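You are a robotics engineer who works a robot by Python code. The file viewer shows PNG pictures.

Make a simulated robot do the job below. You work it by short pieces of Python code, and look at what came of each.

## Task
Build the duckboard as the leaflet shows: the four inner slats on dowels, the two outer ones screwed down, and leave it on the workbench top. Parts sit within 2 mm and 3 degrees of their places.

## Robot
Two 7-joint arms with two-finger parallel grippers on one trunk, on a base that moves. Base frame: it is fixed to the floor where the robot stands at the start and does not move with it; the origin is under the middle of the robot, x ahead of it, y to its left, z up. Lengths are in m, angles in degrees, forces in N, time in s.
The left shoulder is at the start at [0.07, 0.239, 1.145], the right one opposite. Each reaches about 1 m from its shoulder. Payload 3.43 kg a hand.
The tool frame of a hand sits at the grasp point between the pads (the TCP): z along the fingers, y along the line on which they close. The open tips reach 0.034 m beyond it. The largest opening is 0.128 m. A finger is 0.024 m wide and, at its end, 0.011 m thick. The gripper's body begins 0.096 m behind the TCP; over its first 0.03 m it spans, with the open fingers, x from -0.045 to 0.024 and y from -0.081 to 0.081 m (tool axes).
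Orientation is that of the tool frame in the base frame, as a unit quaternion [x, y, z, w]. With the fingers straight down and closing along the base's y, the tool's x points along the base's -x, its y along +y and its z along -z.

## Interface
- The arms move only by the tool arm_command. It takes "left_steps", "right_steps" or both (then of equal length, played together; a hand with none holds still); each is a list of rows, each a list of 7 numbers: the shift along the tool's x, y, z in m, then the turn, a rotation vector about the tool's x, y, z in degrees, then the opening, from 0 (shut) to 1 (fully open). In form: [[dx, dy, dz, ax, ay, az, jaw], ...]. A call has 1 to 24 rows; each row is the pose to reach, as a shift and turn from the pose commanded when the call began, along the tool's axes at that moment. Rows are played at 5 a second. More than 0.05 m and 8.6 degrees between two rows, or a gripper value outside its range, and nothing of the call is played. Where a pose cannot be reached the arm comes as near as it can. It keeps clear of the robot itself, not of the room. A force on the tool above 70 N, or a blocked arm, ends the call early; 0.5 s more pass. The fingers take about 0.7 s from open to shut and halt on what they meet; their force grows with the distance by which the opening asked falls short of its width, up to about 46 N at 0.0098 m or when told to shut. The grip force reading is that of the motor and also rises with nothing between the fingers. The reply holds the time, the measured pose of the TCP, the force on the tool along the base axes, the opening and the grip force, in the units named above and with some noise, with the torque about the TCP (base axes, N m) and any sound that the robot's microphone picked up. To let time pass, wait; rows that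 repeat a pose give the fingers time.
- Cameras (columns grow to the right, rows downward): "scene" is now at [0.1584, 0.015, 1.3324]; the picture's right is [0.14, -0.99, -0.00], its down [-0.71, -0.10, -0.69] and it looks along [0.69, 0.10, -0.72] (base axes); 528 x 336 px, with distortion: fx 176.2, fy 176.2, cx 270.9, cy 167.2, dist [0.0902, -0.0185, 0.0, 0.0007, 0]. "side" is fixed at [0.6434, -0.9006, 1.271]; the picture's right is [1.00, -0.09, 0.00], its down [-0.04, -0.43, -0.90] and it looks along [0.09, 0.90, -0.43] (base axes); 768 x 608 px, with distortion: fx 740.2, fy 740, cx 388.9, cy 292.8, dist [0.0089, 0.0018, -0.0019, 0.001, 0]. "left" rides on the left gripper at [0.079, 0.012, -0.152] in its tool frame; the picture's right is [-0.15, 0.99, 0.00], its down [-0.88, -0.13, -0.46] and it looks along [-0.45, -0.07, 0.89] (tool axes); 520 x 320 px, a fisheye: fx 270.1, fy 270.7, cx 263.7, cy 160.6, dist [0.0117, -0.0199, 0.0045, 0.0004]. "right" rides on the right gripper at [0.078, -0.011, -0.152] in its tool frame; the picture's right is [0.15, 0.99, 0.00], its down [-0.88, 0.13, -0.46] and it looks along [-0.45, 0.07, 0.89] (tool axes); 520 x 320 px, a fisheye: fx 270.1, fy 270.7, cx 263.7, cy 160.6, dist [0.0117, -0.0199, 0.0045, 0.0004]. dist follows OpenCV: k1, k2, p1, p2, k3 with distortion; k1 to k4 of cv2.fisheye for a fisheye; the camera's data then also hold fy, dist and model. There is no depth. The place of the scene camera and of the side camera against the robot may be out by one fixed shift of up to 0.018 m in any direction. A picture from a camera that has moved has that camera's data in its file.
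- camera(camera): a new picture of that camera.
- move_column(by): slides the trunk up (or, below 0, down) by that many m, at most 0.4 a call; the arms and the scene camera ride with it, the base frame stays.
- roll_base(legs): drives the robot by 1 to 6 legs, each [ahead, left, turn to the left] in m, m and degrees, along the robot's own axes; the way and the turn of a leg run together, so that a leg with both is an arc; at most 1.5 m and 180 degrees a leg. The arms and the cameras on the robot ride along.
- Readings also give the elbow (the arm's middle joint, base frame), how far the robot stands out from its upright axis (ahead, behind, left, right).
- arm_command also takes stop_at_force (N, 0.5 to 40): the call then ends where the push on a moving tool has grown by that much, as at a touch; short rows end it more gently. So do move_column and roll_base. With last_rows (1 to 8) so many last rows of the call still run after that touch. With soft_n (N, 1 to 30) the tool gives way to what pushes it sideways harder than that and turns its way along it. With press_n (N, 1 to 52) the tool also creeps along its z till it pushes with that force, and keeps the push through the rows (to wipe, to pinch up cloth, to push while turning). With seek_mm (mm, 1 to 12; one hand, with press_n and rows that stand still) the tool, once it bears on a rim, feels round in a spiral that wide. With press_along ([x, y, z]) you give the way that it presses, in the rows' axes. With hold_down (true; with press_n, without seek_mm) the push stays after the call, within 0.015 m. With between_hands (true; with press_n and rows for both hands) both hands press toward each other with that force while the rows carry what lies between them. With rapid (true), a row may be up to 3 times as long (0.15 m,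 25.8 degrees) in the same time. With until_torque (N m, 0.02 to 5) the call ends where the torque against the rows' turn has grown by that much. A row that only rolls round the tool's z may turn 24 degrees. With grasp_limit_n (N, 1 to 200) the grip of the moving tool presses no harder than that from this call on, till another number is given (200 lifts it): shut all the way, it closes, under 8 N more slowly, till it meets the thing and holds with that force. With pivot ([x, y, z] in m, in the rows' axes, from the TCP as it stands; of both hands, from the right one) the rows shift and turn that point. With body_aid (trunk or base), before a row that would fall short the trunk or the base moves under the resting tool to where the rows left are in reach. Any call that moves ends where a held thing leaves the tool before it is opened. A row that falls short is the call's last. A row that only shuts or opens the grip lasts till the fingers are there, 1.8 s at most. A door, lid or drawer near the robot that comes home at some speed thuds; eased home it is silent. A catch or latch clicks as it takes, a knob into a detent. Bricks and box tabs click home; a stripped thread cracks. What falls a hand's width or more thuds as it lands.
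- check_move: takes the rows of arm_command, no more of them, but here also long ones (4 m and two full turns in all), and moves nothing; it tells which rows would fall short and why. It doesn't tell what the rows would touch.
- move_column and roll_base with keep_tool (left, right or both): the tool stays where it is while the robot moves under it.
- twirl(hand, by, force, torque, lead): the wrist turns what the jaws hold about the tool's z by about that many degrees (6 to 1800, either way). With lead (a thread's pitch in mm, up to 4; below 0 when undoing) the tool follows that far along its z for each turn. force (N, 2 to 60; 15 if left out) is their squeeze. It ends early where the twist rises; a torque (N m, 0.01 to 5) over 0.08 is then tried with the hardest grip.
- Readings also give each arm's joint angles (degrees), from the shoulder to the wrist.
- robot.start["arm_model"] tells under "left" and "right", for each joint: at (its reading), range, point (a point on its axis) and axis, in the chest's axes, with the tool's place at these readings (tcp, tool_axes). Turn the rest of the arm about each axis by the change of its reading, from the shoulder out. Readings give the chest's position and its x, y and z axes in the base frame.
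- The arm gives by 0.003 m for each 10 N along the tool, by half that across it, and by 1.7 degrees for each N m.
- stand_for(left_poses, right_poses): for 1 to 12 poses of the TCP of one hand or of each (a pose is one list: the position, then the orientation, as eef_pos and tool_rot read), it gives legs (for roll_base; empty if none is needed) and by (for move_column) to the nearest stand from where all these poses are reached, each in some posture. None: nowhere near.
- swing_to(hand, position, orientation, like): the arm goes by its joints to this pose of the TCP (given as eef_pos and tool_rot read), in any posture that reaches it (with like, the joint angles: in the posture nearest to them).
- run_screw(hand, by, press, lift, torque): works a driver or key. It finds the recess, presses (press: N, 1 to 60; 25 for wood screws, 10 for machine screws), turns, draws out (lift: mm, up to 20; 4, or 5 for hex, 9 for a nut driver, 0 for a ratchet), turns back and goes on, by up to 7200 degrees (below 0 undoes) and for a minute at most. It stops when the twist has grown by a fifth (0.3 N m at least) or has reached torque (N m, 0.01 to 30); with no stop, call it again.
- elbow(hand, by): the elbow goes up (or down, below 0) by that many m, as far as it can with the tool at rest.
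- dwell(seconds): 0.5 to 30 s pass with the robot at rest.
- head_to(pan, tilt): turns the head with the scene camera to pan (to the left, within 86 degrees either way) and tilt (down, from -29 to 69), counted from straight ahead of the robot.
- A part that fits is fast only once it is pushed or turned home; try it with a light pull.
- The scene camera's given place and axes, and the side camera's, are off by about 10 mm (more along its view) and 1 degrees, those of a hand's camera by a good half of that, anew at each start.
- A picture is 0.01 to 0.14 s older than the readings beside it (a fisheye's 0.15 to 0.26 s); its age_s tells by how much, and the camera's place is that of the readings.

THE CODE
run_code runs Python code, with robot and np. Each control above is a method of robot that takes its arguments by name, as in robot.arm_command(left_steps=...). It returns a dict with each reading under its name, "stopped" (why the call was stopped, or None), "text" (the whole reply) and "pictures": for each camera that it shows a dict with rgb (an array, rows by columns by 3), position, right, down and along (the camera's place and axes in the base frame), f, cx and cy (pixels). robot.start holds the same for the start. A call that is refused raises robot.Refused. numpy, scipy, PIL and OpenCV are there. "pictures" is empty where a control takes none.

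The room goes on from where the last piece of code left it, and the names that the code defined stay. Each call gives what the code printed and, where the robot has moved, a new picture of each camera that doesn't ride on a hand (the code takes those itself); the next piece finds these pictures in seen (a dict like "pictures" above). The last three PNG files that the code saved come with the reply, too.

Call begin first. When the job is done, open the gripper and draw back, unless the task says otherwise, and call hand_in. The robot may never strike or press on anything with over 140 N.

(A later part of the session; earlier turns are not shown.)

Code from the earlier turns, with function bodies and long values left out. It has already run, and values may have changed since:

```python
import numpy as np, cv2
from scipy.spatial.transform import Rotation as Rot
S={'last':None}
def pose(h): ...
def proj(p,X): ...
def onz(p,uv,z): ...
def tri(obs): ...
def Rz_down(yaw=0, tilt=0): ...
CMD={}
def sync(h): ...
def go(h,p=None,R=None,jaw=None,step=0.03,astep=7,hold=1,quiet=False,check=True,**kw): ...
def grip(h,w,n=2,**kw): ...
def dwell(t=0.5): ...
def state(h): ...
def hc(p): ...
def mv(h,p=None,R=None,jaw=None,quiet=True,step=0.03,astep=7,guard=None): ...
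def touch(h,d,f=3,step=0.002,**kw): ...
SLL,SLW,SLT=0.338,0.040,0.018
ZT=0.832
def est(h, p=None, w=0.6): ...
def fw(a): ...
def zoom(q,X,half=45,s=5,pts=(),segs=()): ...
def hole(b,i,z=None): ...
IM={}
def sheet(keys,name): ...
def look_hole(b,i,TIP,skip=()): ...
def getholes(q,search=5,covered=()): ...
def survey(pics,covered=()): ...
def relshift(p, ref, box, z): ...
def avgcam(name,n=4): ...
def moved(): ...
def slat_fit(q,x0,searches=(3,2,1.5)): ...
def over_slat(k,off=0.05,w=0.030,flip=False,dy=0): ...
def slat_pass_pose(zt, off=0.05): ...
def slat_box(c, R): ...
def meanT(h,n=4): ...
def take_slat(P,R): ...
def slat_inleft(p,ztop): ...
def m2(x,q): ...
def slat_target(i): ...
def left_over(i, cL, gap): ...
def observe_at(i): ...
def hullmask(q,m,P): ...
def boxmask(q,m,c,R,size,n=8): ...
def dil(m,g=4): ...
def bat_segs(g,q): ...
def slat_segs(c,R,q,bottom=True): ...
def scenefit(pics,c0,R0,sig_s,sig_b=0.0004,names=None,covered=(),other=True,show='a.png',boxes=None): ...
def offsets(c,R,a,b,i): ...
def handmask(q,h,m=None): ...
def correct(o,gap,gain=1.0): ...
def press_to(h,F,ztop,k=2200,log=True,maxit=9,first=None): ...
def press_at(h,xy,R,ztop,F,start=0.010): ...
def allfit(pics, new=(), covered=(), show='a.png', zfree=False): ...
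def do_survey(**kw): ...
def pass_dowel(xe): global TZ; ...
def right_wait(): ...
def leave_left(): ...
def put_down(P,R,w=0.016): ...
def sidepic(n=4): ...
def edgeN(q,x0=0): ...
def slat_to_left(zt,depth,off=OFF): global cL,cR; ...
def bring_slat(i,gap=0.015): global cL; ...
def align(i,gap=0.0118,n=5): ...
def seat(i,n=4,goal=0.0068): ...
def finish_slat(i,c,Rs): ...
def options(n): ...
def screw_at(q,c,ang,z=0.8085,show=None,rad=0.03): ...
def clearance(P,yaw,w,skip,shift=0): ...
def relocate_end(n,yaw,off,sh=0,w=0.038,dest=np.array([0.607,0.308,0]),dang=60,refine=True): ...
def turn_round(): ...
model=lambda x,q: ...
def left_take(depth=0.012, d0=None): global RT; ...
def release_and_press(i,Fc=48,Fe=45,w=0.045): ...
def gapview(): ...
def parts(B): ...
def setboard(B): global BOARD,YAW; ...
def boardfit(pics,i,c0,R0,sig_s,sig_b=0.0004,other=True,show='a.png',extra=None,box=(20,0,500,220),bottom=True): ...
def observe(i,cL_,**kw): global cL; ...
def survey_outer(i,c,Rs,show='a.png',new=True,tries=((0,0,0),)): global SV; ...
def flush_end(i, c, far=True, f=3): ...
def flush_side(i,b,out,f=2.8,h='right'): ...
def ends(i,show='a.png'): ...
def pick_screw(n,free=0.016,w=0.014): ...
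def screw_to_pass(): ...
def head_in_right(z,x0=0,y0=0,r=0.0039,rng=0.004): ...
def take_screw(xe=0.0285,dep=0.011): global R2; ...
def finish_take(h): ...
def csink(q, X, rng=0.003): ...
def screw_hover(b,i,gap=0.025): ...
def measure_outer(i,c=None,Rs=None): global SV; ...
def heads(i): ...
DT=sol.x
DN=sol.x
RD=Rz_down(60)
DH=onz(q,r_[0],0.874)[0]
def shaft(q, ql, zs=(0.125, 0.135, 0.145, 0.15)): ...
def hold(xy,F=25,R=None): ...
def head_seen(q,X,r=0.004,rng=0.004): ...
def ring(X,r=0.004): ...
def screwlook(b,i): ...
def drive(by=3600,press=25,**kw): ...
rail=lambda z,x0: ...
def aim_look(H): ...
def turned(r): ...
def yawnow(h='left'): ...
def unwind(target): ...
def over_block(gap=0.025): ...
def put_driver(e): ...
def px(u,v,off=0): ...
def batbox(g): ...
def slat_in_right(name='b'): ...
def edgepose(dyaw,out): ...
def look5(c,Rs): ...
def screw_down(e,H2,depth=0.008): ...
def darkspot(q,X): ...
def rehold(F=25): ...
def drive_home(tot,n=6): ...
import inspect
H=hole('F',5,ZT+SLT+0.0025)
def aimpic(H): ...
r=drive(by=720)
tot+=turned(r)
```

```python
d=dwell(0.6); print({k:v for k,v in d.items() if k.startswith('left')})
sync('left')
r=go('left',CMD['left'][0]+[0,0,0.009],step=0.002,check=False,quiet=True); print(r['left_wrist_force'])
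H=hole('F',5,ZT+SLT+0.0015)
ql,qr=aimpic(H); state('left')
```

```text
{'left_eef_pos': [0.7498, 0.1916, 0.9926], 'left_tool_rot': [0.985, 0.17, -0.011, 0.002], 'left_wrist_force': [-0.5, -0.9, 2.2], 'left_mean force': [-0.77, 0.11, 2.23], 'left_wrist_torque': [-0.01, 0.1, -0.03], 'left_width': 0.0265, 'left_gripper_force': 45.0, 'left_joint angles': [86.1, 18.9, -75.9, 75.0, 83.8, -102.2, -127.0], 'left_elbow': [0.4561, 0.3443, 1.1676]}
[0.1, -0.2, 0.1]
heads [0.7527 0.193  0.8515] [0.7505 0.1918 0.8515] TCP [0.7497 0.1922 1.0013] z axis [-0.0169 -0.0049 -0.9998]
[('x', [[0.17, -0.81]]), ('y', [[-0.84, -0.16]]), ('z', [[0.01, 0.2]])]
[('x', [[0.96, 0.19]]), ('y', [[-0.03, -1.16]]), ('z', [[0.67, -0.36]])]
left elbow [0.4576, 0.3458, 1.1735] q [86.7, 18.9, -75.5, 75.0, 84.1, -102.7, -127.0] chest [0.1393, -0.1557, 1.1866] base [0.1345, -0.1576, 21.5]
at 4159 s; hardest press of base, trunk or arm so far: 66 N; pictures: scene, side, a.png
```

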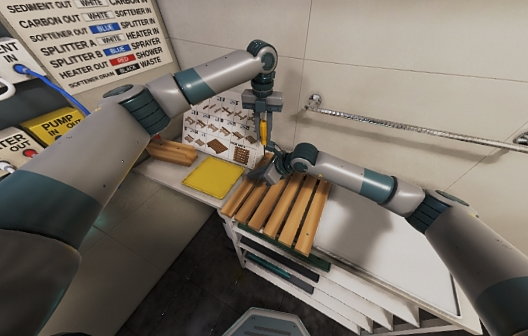

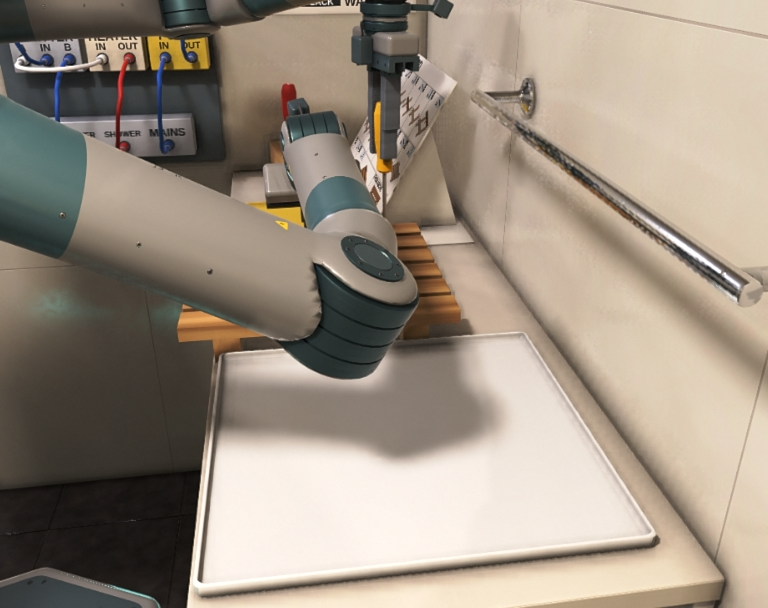

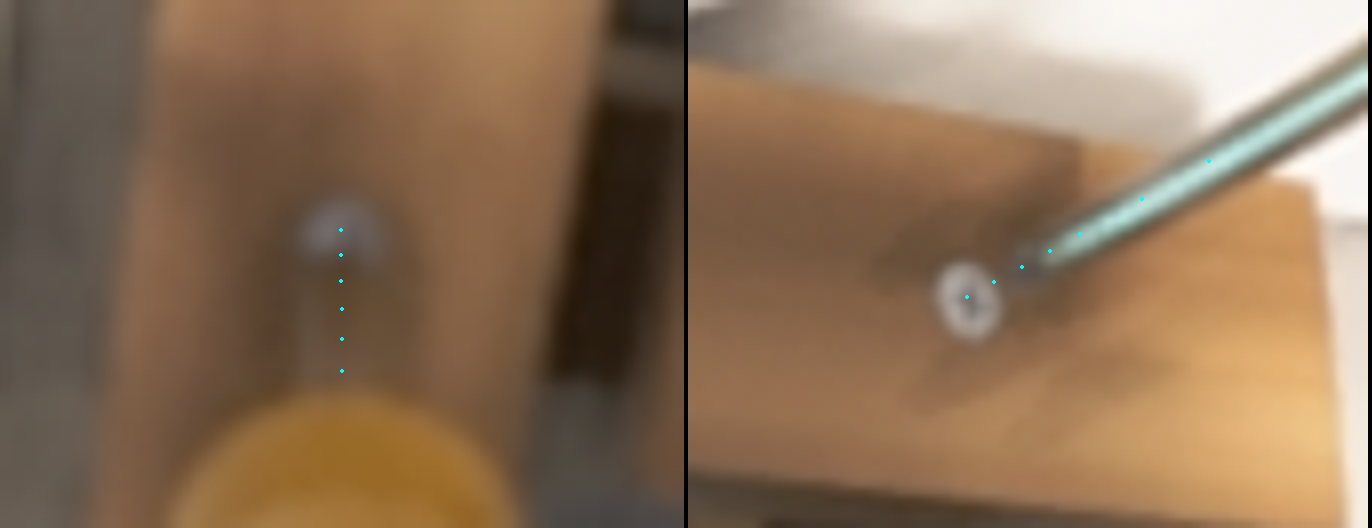

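```python
import types
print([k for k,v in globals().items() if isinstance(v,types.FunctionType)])
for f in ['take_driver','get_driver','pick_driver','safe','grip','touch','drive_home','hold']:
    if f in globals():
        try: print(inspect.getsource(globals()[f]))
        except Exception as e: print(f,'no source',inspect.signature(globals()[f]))
print(DT,DN,DH,RD.as_quat())
```

```text
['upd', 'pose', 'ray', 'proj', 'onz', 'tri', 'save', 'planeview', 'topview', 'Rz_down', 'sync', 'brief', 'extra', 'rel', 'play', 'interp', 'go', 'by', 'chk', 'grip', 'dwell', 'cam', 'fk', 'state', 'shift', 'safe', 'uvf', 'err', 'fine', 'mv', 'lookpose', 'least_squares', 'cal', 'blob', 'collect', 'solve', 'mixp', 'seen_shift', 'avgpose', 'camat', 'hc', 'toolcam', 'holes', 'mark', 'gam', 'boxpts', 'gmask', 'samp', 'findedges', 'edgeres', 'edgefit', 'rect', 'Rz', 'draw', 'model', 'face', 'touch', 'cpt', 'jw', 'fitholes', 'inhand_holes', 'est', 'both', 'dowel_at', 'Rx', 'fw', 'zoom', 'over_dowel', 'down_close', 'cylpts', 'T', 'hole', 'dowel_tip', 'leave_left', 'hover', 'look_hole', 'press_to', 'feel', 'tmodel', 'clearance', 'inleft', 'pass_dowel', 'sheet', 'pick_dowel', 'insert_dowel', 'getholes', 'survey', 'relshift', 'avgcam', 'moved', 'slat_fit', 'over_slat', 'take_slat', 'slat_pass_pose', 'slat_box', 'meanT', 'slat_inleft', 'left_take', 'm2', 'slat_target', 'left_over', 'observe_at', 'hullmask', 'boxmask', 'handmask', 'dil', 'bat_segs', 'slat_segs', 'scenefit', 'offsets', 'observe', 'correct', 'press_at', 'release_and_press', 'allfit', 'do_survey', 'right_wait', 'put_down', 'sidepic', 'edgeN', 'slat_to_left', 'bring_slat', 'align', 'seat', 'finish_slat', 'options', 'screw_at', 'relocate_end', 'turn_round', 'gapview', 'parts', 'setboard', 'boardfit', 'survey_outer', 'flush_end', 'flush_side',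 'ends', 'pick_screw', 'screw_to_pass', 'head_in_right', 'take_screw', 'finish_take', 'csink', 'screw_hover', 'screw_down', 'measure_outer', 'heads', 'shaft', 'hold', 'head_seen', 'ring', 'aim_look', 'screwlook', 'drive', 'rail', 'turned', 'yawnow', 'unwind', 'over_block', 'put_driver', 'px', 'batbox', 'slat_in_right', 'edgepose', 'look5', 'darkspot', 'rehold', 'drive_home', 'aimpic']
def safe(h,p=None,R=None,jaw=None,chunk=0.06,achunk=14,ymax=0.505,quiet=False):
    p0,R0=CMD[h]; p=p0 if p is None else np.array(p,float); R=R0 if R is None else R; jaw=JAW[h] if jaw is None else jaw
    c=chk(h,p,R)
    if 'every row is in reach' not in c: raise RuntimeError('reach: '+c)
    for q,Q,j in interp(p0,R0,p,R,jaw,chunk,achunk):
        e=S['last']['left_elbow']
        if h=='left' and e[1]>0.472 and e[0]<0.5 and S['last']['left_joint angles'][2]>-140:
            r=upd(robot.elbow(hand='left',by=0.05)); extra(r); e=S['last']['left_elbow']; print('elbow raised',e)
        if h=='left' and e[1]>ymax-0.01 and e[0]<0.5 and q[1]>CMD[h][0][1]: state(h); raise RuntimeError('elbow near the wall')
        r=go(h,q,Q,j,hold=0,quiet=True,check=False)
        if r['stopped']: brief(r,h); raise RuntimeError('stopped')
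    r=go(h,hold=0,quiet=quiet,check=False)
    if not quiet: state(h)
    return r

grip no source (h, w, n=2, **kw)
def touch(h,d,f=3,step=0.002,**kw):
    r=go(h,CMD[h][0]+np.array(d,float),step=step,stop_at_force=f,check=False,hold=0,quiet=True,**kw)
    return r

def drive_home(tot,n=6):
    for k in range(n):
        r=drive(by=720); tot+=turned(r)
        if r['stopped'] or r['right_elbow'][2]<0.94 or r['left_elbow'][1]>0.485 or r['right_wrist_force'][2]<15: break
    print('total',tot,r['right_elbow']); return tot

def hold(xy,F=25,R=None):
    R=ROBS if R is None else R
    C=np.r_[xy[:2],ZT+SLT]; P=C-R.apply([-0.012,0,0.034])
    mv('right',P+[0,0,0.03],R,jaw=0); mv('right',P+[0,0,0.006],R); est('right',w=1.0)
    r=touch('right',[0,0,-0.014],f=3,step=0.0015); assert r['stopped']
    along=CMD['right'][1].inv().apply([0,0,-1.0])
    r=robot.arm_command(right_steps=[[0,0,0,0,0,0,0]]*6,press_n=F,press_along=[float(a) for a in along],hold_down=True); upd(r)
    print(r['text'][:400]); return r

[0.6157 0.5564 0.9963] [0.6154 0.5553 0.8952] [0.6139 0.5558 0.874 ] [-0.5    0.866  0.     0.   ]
at 4159 s; hardest press of base, trunk or arm so far: 66 N; pictures: none, as the robot has not moved
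```

```python
DTIP=np.array([0.0037,0,0.144])
sync('left')
mv('left',[0.7497,0.1922,1.075],guard=False)
unwind(-57); 
mv('left',[0.735,0.21,1.08],guard=False)
unwind(57); state('left')
mv('left',[0.70,0.25,1.08]); mv('left',[0.62,0.38,1.08],Rz_down(60)); state('left')
e=over_block(0.035)
print(S['last']['right_wrist_force'])
```

```text
left elbow [0.4336, 0.3641, 1.2621] q [99.9, 22.5, -86.2, 76.3, 97.1, -99.3, 90.2] chest [0.1391, -0.1555, 1.1866] base [0.1345, -0.1576, 21.5]
left elbow [0.3011, 0.4728, 1.2454] q [100.1, 45.8, -85.9, 89.1, 96.6, -101.6, 82.7] chest [0.1376, -0.155, 1.188] base [0.1345, -0.1576, 21.5]
elbow raised [0.2899, 0.4657, 1.3028]
elbow raised [0.2801, 0.4629, 1.3336]
left elbow [0.2869, 0.4676, 1.3004] q [113.5, 45.2, -120.5, 61.7, 110.8, -86.2, 49.8] chest [0.1376, -0.1544, 1.1872] base [0.1345, -0.1576, 21.5]
hole [0.6149 0.5555 0.874 ] hole-tip [ -0.8834   0.017  -35.268 ]
[-0.4, -1.0, 26.1]
at 4183 s; hardest press of base, trunk or arm so far: 66 N; pictures: scene, side, a.png
```

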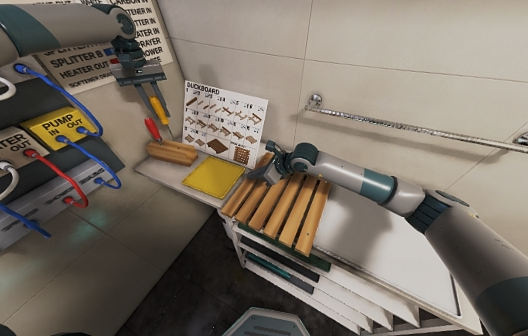

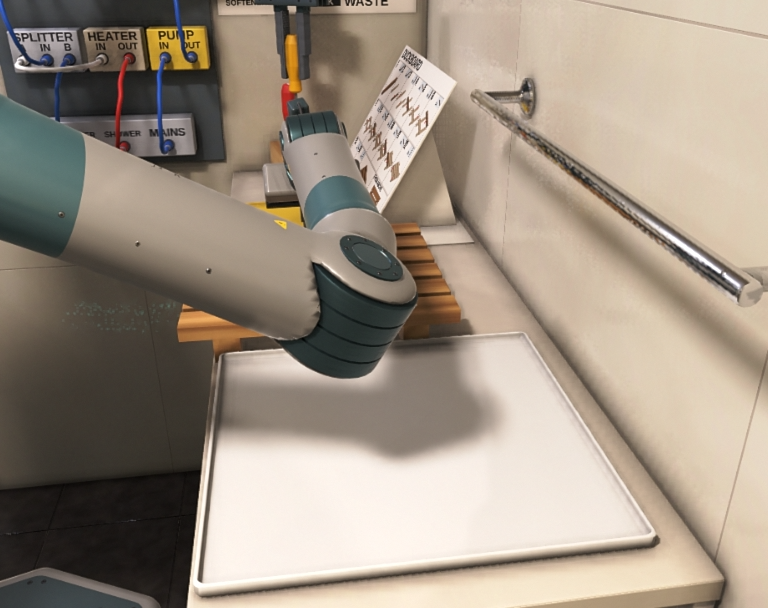

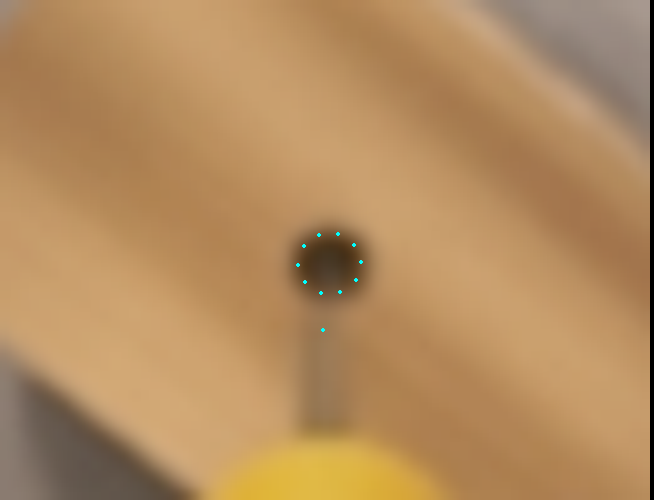

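```python
r=go('left',CMD['left'][0]+[e[0]*0.7,e[1]*0.7,e[2]+0.007],step=0.004,stop_at_force=3,check=False,quiet=True); print(r['stopped'])
q=hc(avgcam('left',3)); Tp=q['P']+q['R'].apply(DTIP); IM['a']=zoom(q,DH,half=25,s=10,pts=[Tp]); sheet(['a'],'a.png'); print(Tp)
```

```text
None
[0.6148 0.5544 0.8817]
at 4186 s; hardest press of base, trunk or arm so far: 66 N; pictures: scene, side, a.png
```

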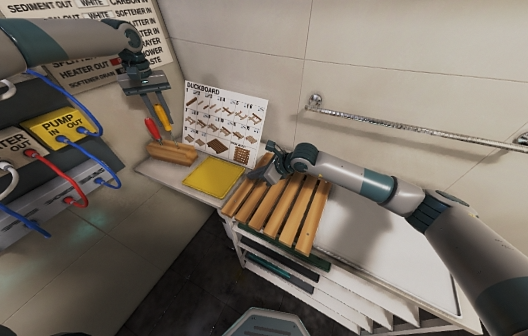

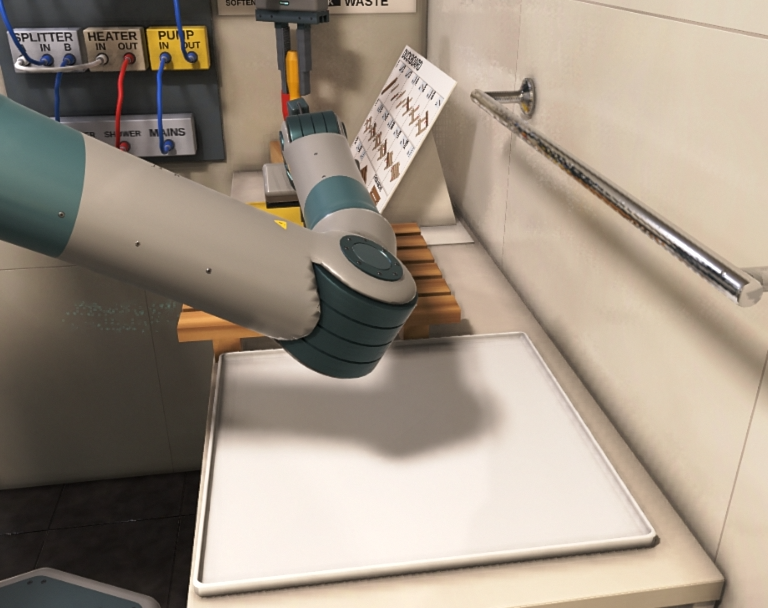

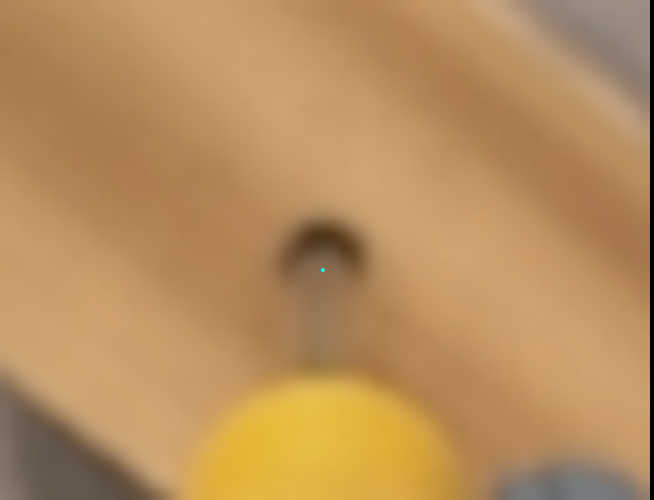

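```python
r=go('left',CMD['left'][0]+[0,0.0005,-0.02],step=0.003,stop_at_force=3,check=False)
if r['stopped']: raise RuntimeError('not in the hole')
P=CMD['left'][0]; sh=RD.apply([DTIP[0]*0.5,DTIP[1]*0.5,0])
r=go('left',[P[0]+sh[0],P[1]+sh[1],0.957],step=0.004,stop_at_force=4,check=False)
if not r['stopped']: r=touch('left',[0,0,-0.02],f=3,step=0.002)
z=pose('left')[0][2]; print('z',z,r['stopped'],dwell()['left_mean force']); state('left')
assert z<0.955
grip('left',0.055,n=4,quiet=True); dwell(0.5)
P=CMD['left'][0]
r=go('left',[P[0],P[1],1.05],step=0.012,stop_at_force=4,check=False); assert not r['stopped']
q=hc(avgcam('left',2)); IM['a']=zoom(q,[0.615,0.556,0.95],half=70,s=4,pts=[DT,DN]); sheet(['a'],'a.png'); print(q['P'])
```

```text
left t=4187.7 pos [0.6155 0.5581 1.006 ] F [1.0, -0.2, -0.4] T [0.01, -0.07, 0.04] w 0.0265 g 45.0 stopped: None
left t=4190.7 pos [0.6154 0.5576 0.9584] F [1.0, 1.1, 0.3] T [0.15, -0.17, 0.03] w 0.0265 g 45.0 stopped: None
  >> stopped in row 6 (left hand): force
z 0.9517 stopped in row 6 (left hand): the force on the tool changed by as much as was asked; the commanded pose now lies on the row's line, as far along as the tool got [0.1, 0.69, -0.53]
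left elbow [0.292, 0.4747, 1.2556] q [105.6, 46.3, -121.9, 64.8, 108.4, -76.6, 51.8] chest [0.1377, -0.1548, 1.1885] base [0.1345, -0.1576, 21.5]
left t=4199.1 pos [0.6145 0.5572 1.0487] F [-0.2, -0.8, 0.2] T [-0.01, 0.0, 0.03] w 0.0547 g 0.1 stopped: None
[0.615  0.5581 1.048 ]
at 4200 s; hardest press of base, trunk or arm so far: 66 N; pictures: scene, side, a.png
```

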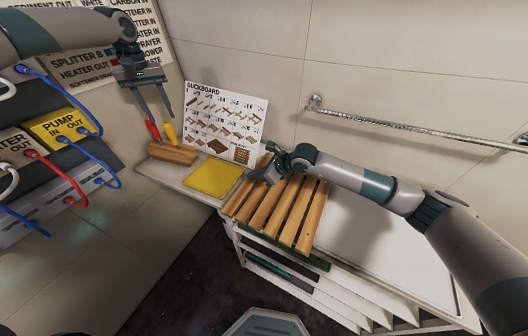

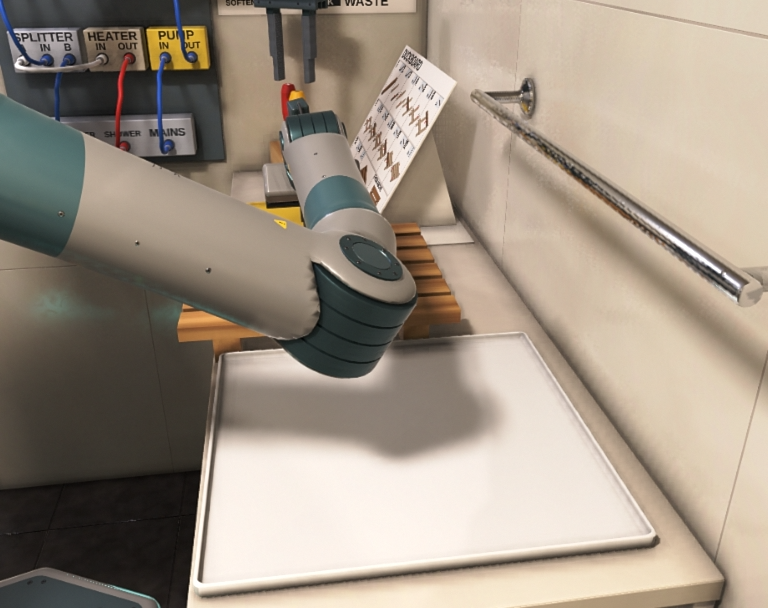

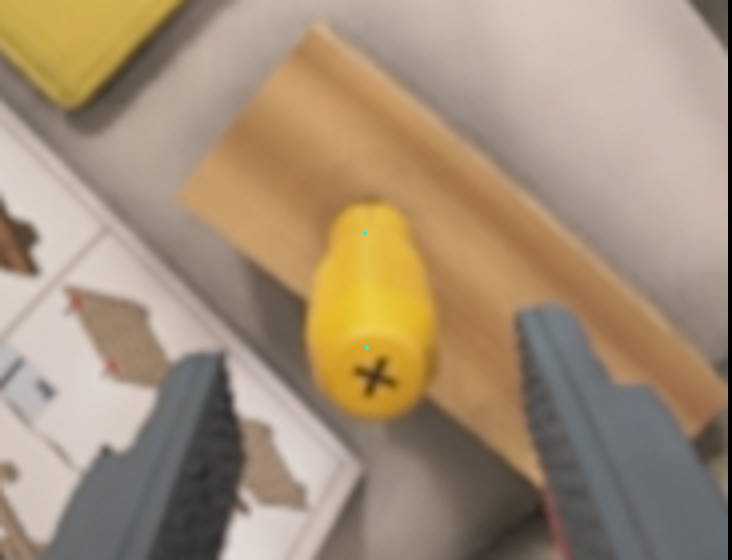

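```python
qs=[]
for dxy in ([0,0,0],np.r_[fw(60)[:2]*0.05,0.0],np.r_[fw(150)[:2]*-0.03,0.0]):
    mv('left',np.array([0.615,0.557,1.05])+np.array(dxy),RD)
    q=hc(avgcam('left',3)); qs.append(q)
us=[]
for k,q in enumerate(qs):
    I=q['rgb'].astype(float); c=proj(q,DT+np.r_[fw(60)[:2]*0.005,0])[0]
    x0,y0=int(round(c[0])),int(round(c[1])); w=I[y0-9:y0+10,x0-9:x0+10,0]
    m=np.clip(np.median(w)*0.8-w,0,None); yy,xx=np.mgrid[-9:10,-9:10]; m*= (xx**2+yy**2<=64)
    u=np.array([x0+(m*xx).sum()/m.sum(),y0+(m*yy).sum()/m.sum()]); us.append(u); X=onz(q,u,0.9963)[0]; print(u,X)
    IM['abc'[k]]=zoom(q,[0.615,0.556,0.96],half=50,s=4,pts=[X,DN,DH])
sheet(['a','b','c'],'a.png'); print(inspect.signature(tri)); state('left')
```

```text
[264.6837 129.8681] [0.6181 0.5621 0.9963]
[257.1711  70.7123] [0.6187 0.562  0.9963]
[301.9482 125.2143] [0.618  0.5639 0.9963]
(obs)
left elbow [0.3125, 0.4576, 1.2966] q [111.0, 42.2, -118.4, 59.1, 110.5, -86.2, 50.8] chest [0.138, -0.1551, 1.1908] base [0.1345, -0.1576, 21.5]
at 4205 s; hardest press of base, trunk or arm so far: 66 N; pictures: scene, side, a.png
```

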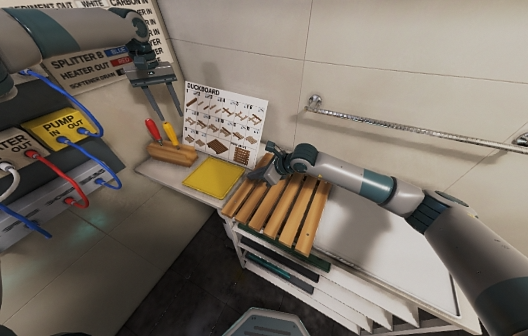

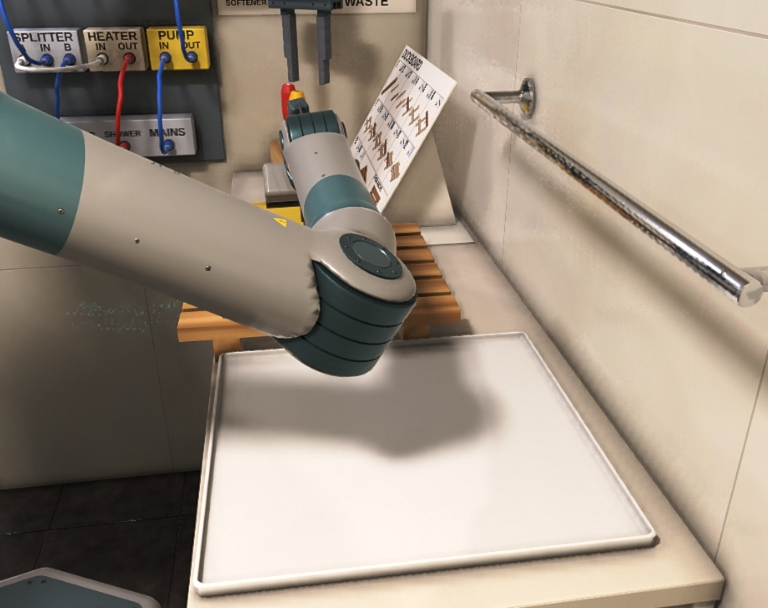

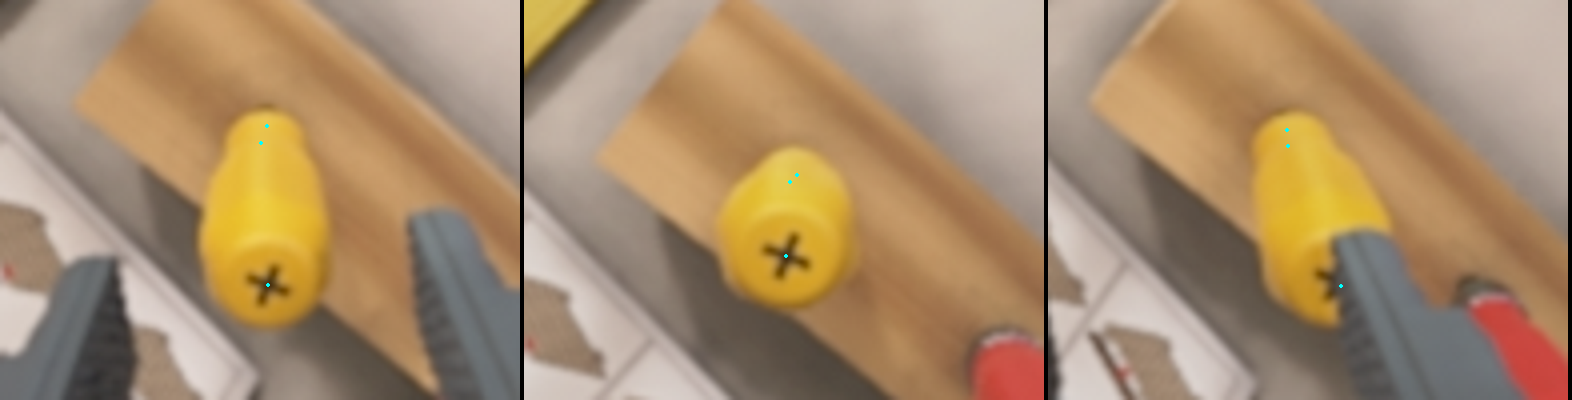

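```python
ax=-np.array([0.0028,0.0046,0.1223]); ax/=np.linalg.norm(ax)
Rt=Rot.from_rotvec(np.cross([0,0,-1.0],ax))*RD
G=np.array([0.6176,0.5606,0.961])
mv('left',G-ax*0.085,Rt); est('left'); mv('left',G-ax*0.085,Rt)
r=go('left',G,Rt,step=0.01,stop_at_force=4,check=False); assert not r['stopped']
est('left'); mv('left',G,Rt); state('left')
grip('left',0,n=6,grasp_limit_n=200); d=dwell(0.8); print(d['left_width'],d['left_gripper_force'],d['left_mean force'],d['left_wrist_torque'])
r=go('left',G-ax*0.03,Rt,step=0.005,stop_at_force=6,check=False); assert not r['stopped']
r=go('left',G-ax*0.11,Rt,step=0.008,stop_at_force=6,check=False); assert not r['stopped']
mv('left',[0.62,0.53,1.08],RD)
q=hc(avgcam('left',2)); IM['a']=zoom(q,q['P']+q['R'].apply([0,0,0.03]),half=75,s=4,pts=[q['P']+q['R'].apply([0,0,z]) for z in (-0.0353,0.066,0.158)]); sheet(['a'],'a.png')
```

```text
left t=4211.6 pos [0.6167 0.561  0.9637] F [-0.5, 0.5, 0.4] T [-0.02, 0.02, -0.03] w 0.0547 g 0.1 stopped: None
left elbow [0.2992, 0.4707, 1.2556] q [104.8, 44.9, -120.5, 59.7, 111.4, -80.4, 48.0] chest [0.1366, -0.155, 1.1884] base [0.1345, -0.1576, 21.5]
left t=4214.7 pos [0.6179 0.5594 0.961 ] F [-0.7, -0.1, 2.5] T [0.0, -0.02, 0.03] w 0.0263 g 45.7 stopped: None
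0.0263 46.3 [-0.99, 0.04, 1.13] [0.0, -0.01, 0.03]
left t=4217.7 pos [0.6192 0.5616 0.9888] F [-0.5, -1.5, -1.2] T [-0.13, 0.07, -0.04] w 0.0263 g 46.6 stopped: None
left t=4221.4 pos [0.618  0.5645 1.0704] F [-0.1, 0.4, -0.4] T [0.04, -0.01, -0.01] w 0.0263 g 46.1 stopped: None
at 4223 s; hardest press of base, trunk or arm so far: 66 N; pictures: scene, side, a.png
```

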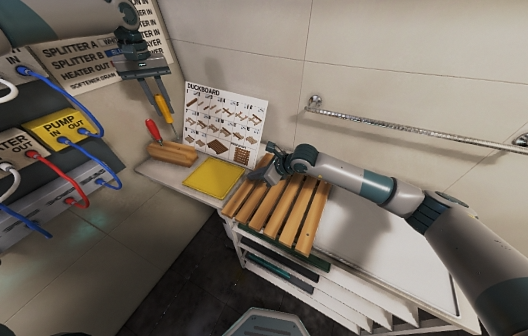

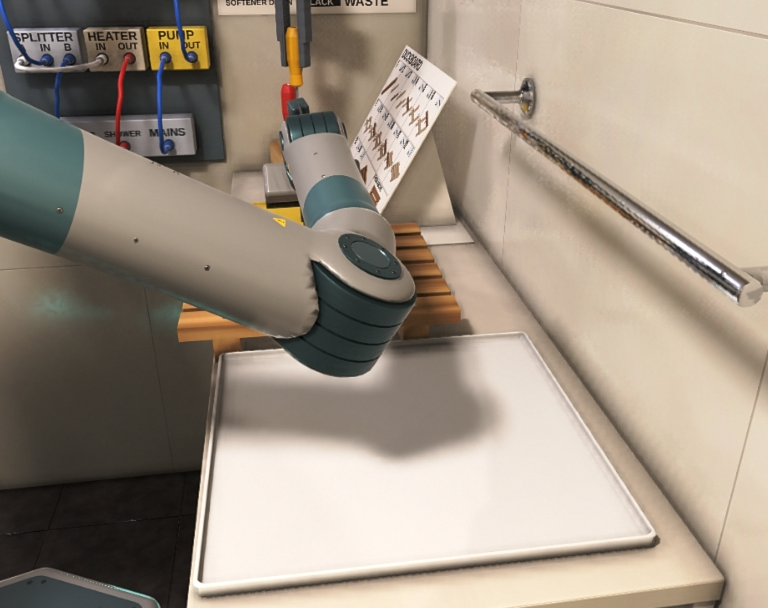

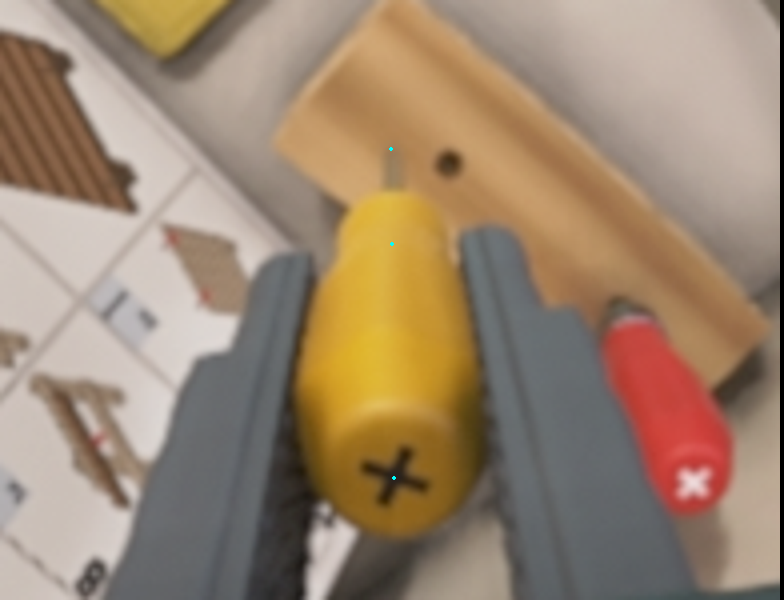

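```python
DTIP=np.array([0.0005,0,0.158])
mv('left',[0.62,0.38,1.09],RD); mv('left',[0.70,0.25,1.09]); mv('left',[0.735,0.21,1.09],guard=False); state('left')
unwind(-57)
mv('left',[0.751,0.192,1.06],guard=False); est('left'); mv('left',[0.751,0.192,1.022],Rz_down(-57),guard=False); state('left')
ql,qr=aimpic(H); print(S['last']['right_wrist_force'])
```

```text
left elbow [0.4209, 0.3378, 1.3544] q [115.6, 19.4, -113.9, 75.8, 116.9, -82.7, 87.9] chest [0.1384, -0.157, 1.1887] base [0.1345, -0.1576, 21.5]
left elbow [0.448, 0.3483, 1.2834] q [103.9, 19.3, -103.6, 75.5, 104.9, -84.9, -24.5] chest [0.1388, -0.1569, 1.1885] base [0.1345, -0.1576, 21.5]
heads [0.7509 0.1922 0.8515] [0.7503 0.1906 0.8515] TCP [0.7505 0.1917 1.0222] z axis [-0.0014 -0.001  -1.    ]
[('x', [[0.72, 0.32]]), ('y', [[0.34, -0.7]]), ('z', [[0.0, 0.18]])]
[('x', [[0.96, 0.2]]), ('y', [[-0.03, -1.15]]), ('z', [[0.67, -0.36]])]
[0.5, -0.4, 26.2]
at 4239 s; hardest press of base, trunk or arm so far: 66 N; pictures: scene, side, a.png
```

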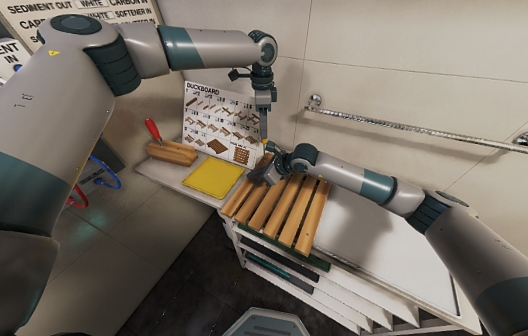

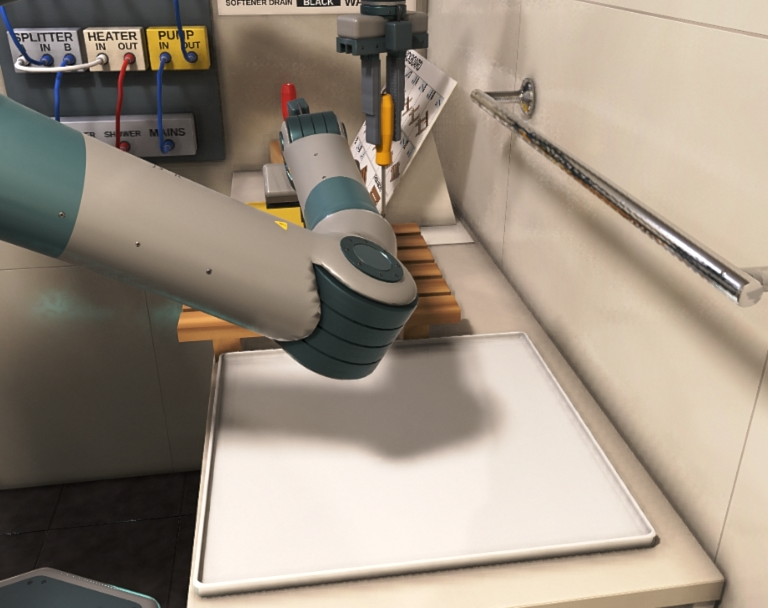

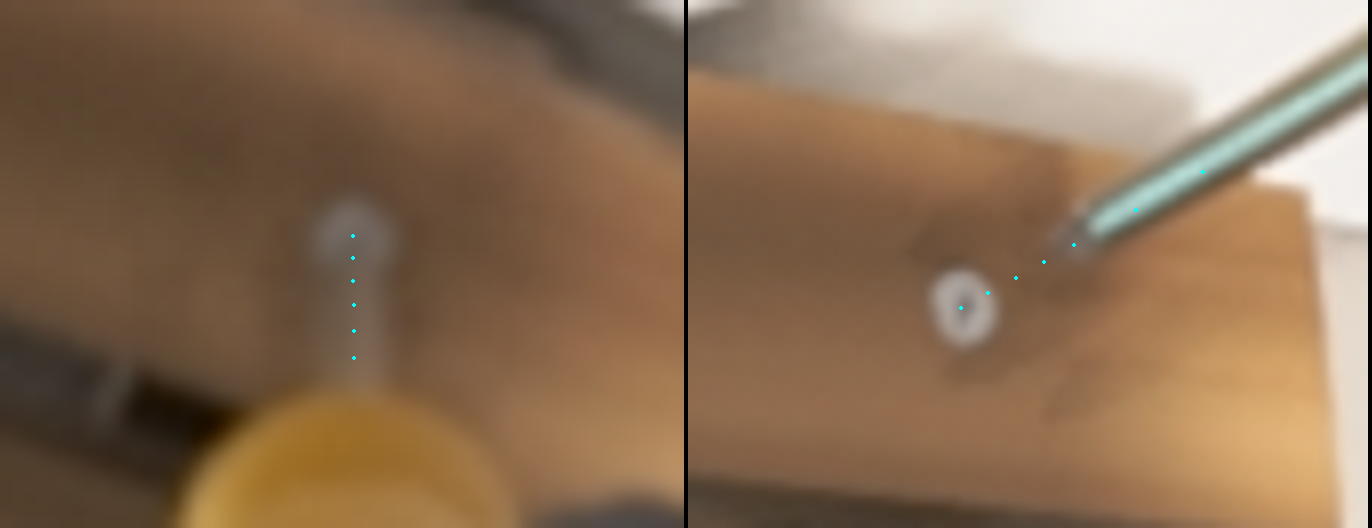

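```python
r=go('left',CMD['left'][0]+[0.0004,-0.0006,-0.007],step=0.002,check=False,quiet=True)
rehold()
r=drive(by=720); tot+=turned(r); print(tot)
screwlook('F',5)
```

```text
hold [1.3, 0.8, 24.2] None
4282.4 [0.7515, 0.1915, 0.9924] [-0.3, 0.2, 0.0] 0.0262 [0.4535, 0.3518, 1.2318] right [-1.1, -0.1, 25.7] | stops so far: 1; turned: 137.0; stopped: the bit climbs out: the screw is home, or wants a harder push | stopped: the bit climbs out: the screw is home, or wants a harder push
4305.0
at 4283 s; hardest press of base, trunk or arm so far: 66 N; pictures: scene, side, a.png
```

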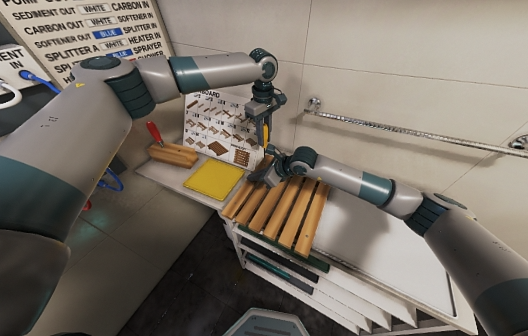

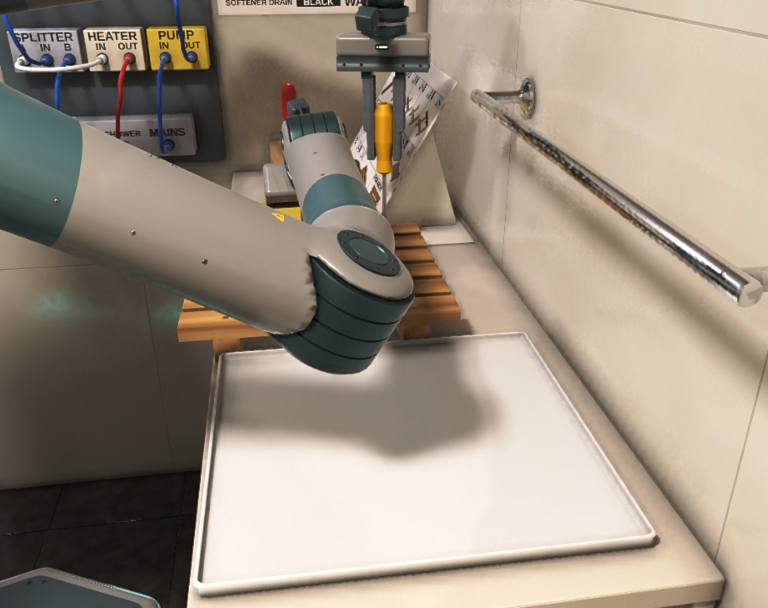

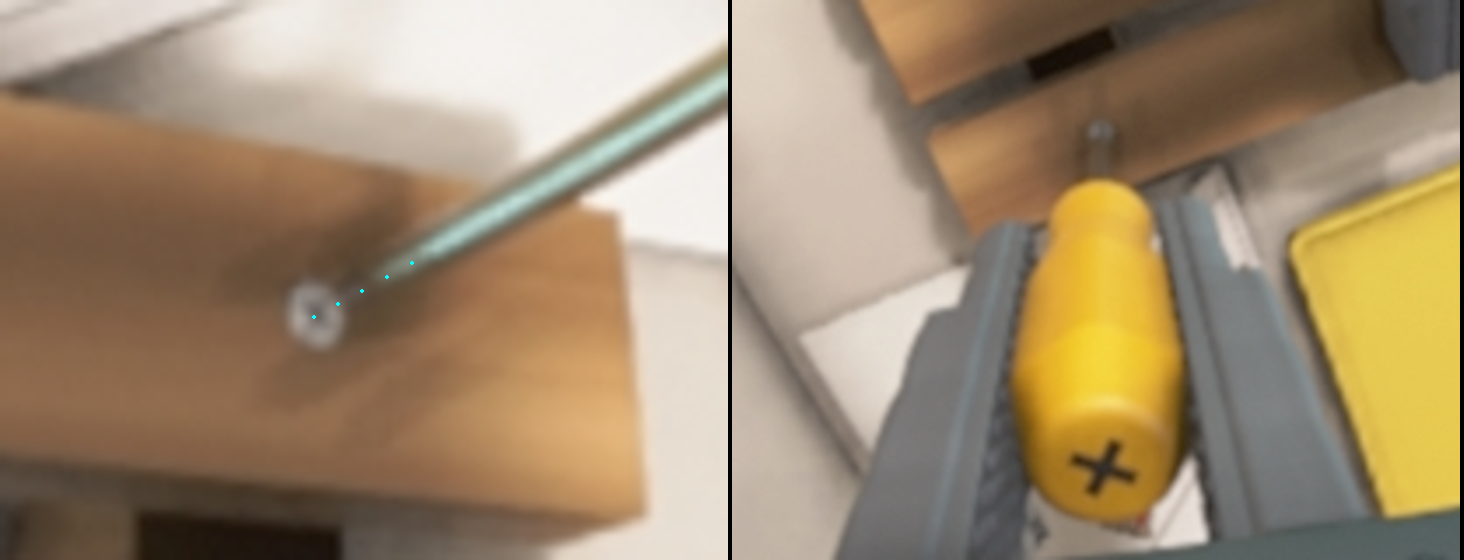

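```python
sync('left')
r=go('left',CMD['left'][0]+[0,0,0.003],step=0.002,check=False,quiet=True)
H=hole('F',5,ZT+SLT)
ql,qr=aimpic(H); state('left'); state('right'); print(yawnow())
```

```text
heads [0.7513 0.1916 0.85  ] [0.7511 0.1912 0.85  ] TCP [0.7522 0.1924 0.9992] z axis [ 0.0041  0.0117 -0.9999]
[('x', [[-0.8, 0.28]]), ('y', [[0.29, 0.77]]), ('z', [[0.0, 0.2]])]
[('x', [[0.96, 0.2]]), ('y', [[-0.03, -1.15]]), ('z', [[0.66, -0.36]])]
left elbow [0.4528, 0.3488, 1.2376] q [95.4, 20.1, -93.7, 76.4, 94.5, -89.5, 112.7] chest [0.1386, -0.1559, 1.2006] base [0.1345, -0.1576, 21.5]
right elbow [0.6631, -0.3424, 0.992] q [58.2, 21.2, -73.3, 104.6, -122.7, 52.3, 5.3] chest [0.1386, -0.1559, 1.2006] base [0.1345, -0.1576, 21.5]
78.23272507966743
at 4285 s; hardest press of base, trunk or arm so far: 66 N; pictures: scene, side, a.png
```

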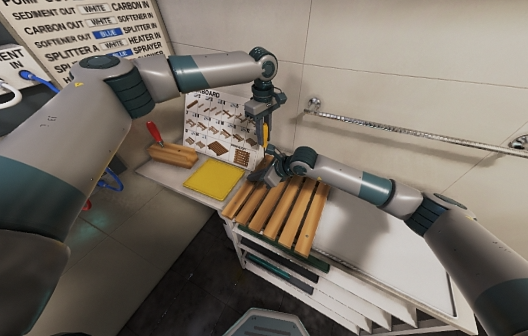

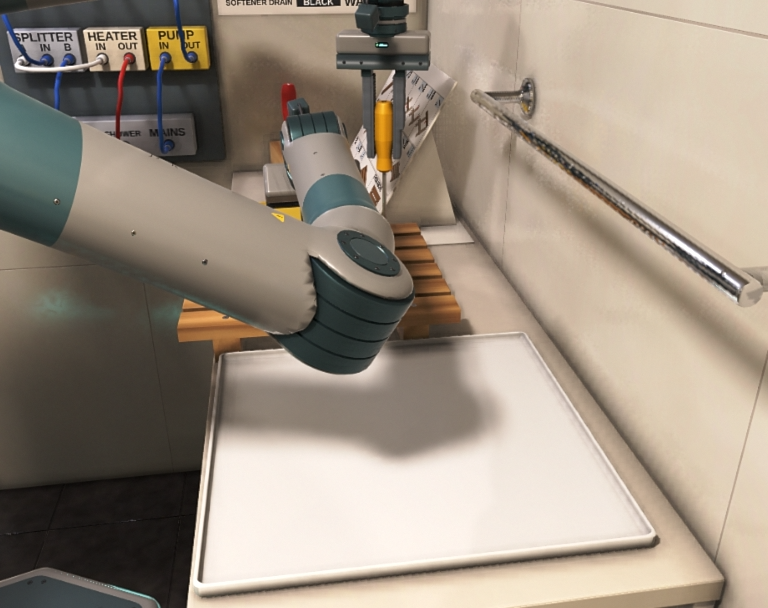

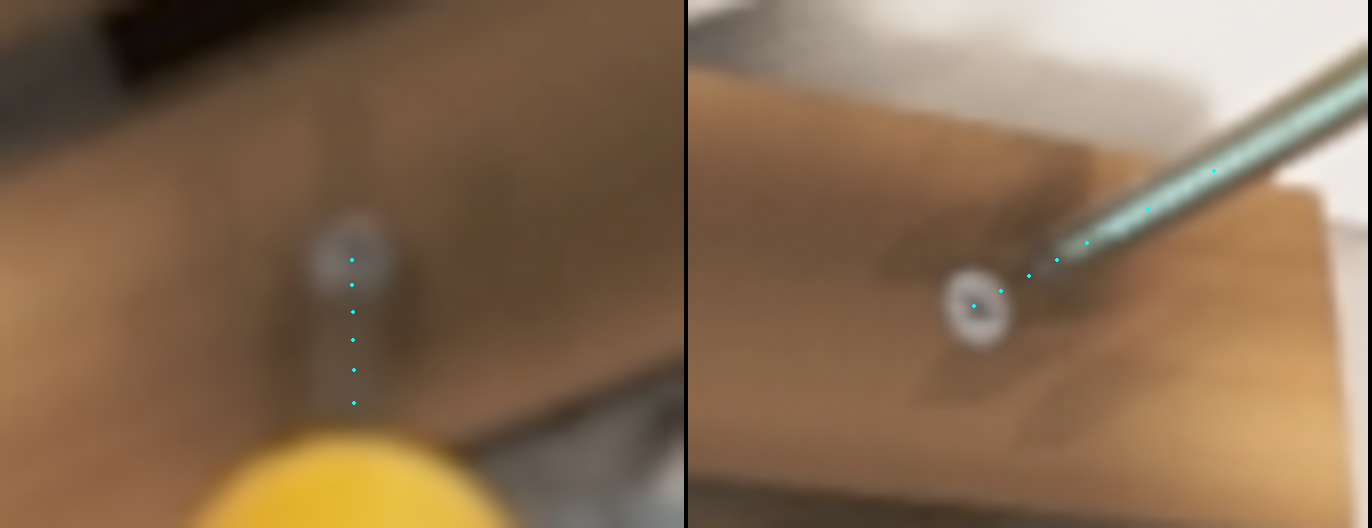

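```python
rehold()
r=drive(by=240,press=28,torque=0.72); tot+=turned(r); print(tot)
screwlook('F',5)
```

```text
hold [-0.7, -0.2, 25.4] None
4306.4 [0.7515, 0.1911, 0.984] [-0.1, -0.8, -1.1] 0.0267 [0.4542, 0.3499, 1.2194] right [-0.4, 0.0, 26.1] | stops so far: 1; turned: 2.0; stopped: the twist has grown | stopped: the twist has grown
4307.0
at 4307 s; hardest press of base, trunk or arm so far: 66 N; pictures: scene, side, a.png
```

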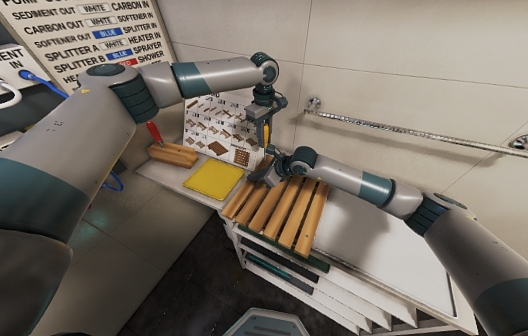

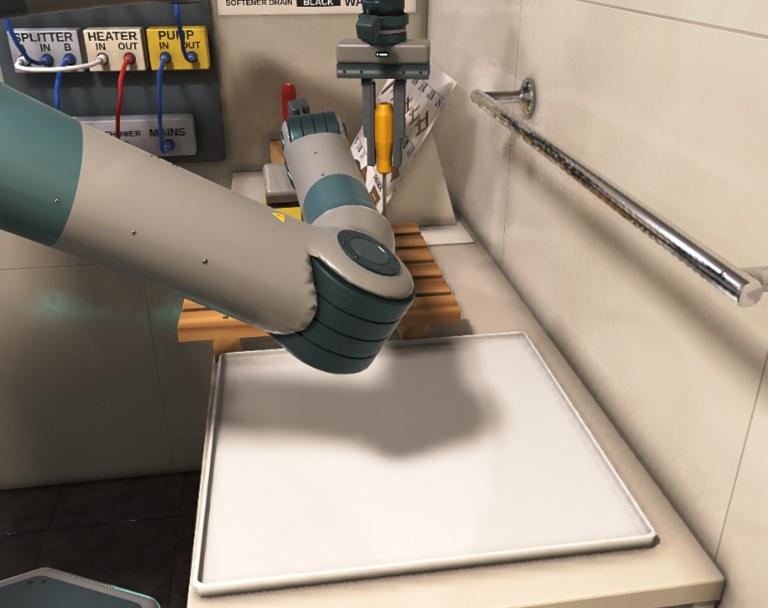

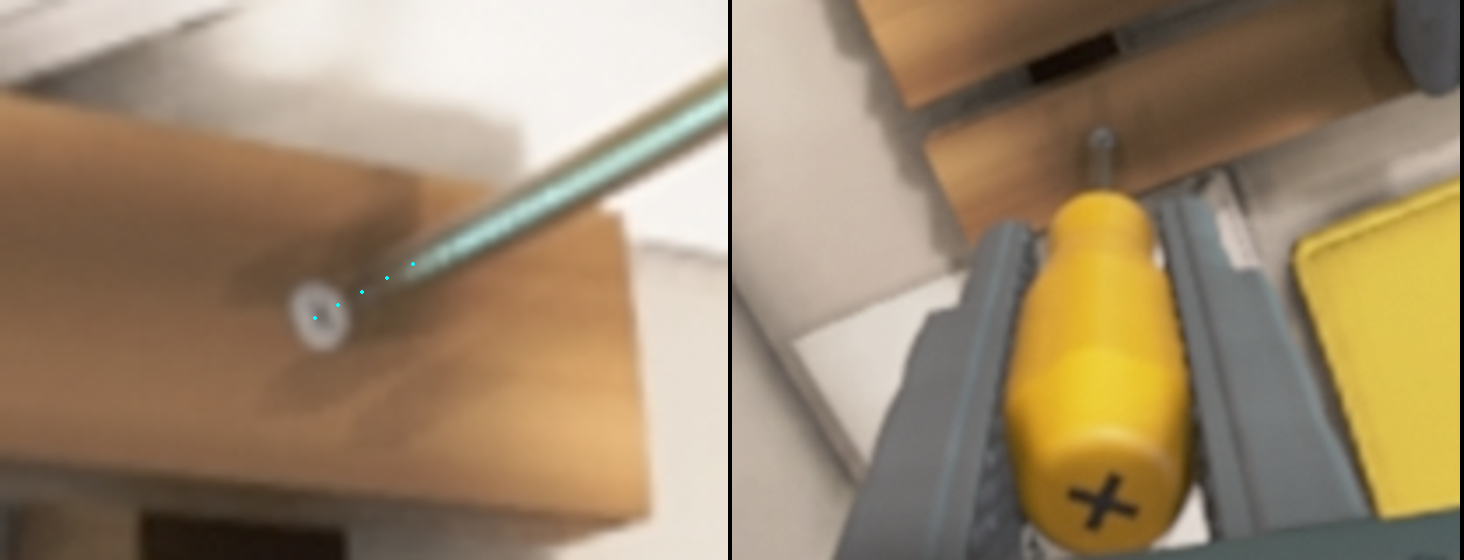

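```python
DTIP=np.array([0.0,0,0.131])
sync('left')
mv('left',[0.7515,0.1911,1.075],guard=False)
mv('left',[0.735,0.21,1.08],guard=False)
unwind(57); state('left')
mv('left',[0.70,0.25,1.08]); mv('left',[0.62,0.38,1.08],Rz_down(60)); state('left')
e=over_block(0.03)
q=hc(avgcam('left',2)); IM['b']=zoom(q,q['P']+q['R'].apply([0,0,0.01]),half=80,s=4,pts=[q['P']+q['R'].apply([0,0,z]) for z in (-0.0623,0.039,0.131)]); sheet(['a','b'],'a.png')
```

```text
left elbow [0.438, 0.3668, 1.2637] q [98.2, 22.8, -86.1, 77.3, 95.9, -98.2, 90.5] chest [0.1388, -0.1555, 1.2049] base [0.1345, -0.1576, 21.5]
left elbow [0.3004, 0.4746, 1.2585] q [99.3, 46.1, -87.1, 89.3, 96.3, -99.7, 81.9] chest [0.1374, -0.1548, 1.2045] base [0.1345, -0.1576, 21.5]
elbow raised [0.2925, 0.4672, 1.3124]
elbow raised [0.2793, 0.4562, 1.3503]
left elbow [0.29, 0.4733, 1.3047] q [110.5, 46.4, -120.5, 64.2, 109.3, -82.8, 51.3] chest [0.1374, -0.1543, 1.2102] base [0.1345, -0.1576, 21.5]
hole [0.6131 0.5553 0.874 ] hole-tip [ -1.0708  -2.3343 -30.8709]
at 4324 s; hardest press of base, trunk or arm so far: 66 N; pictures: scene, side, a.png
```

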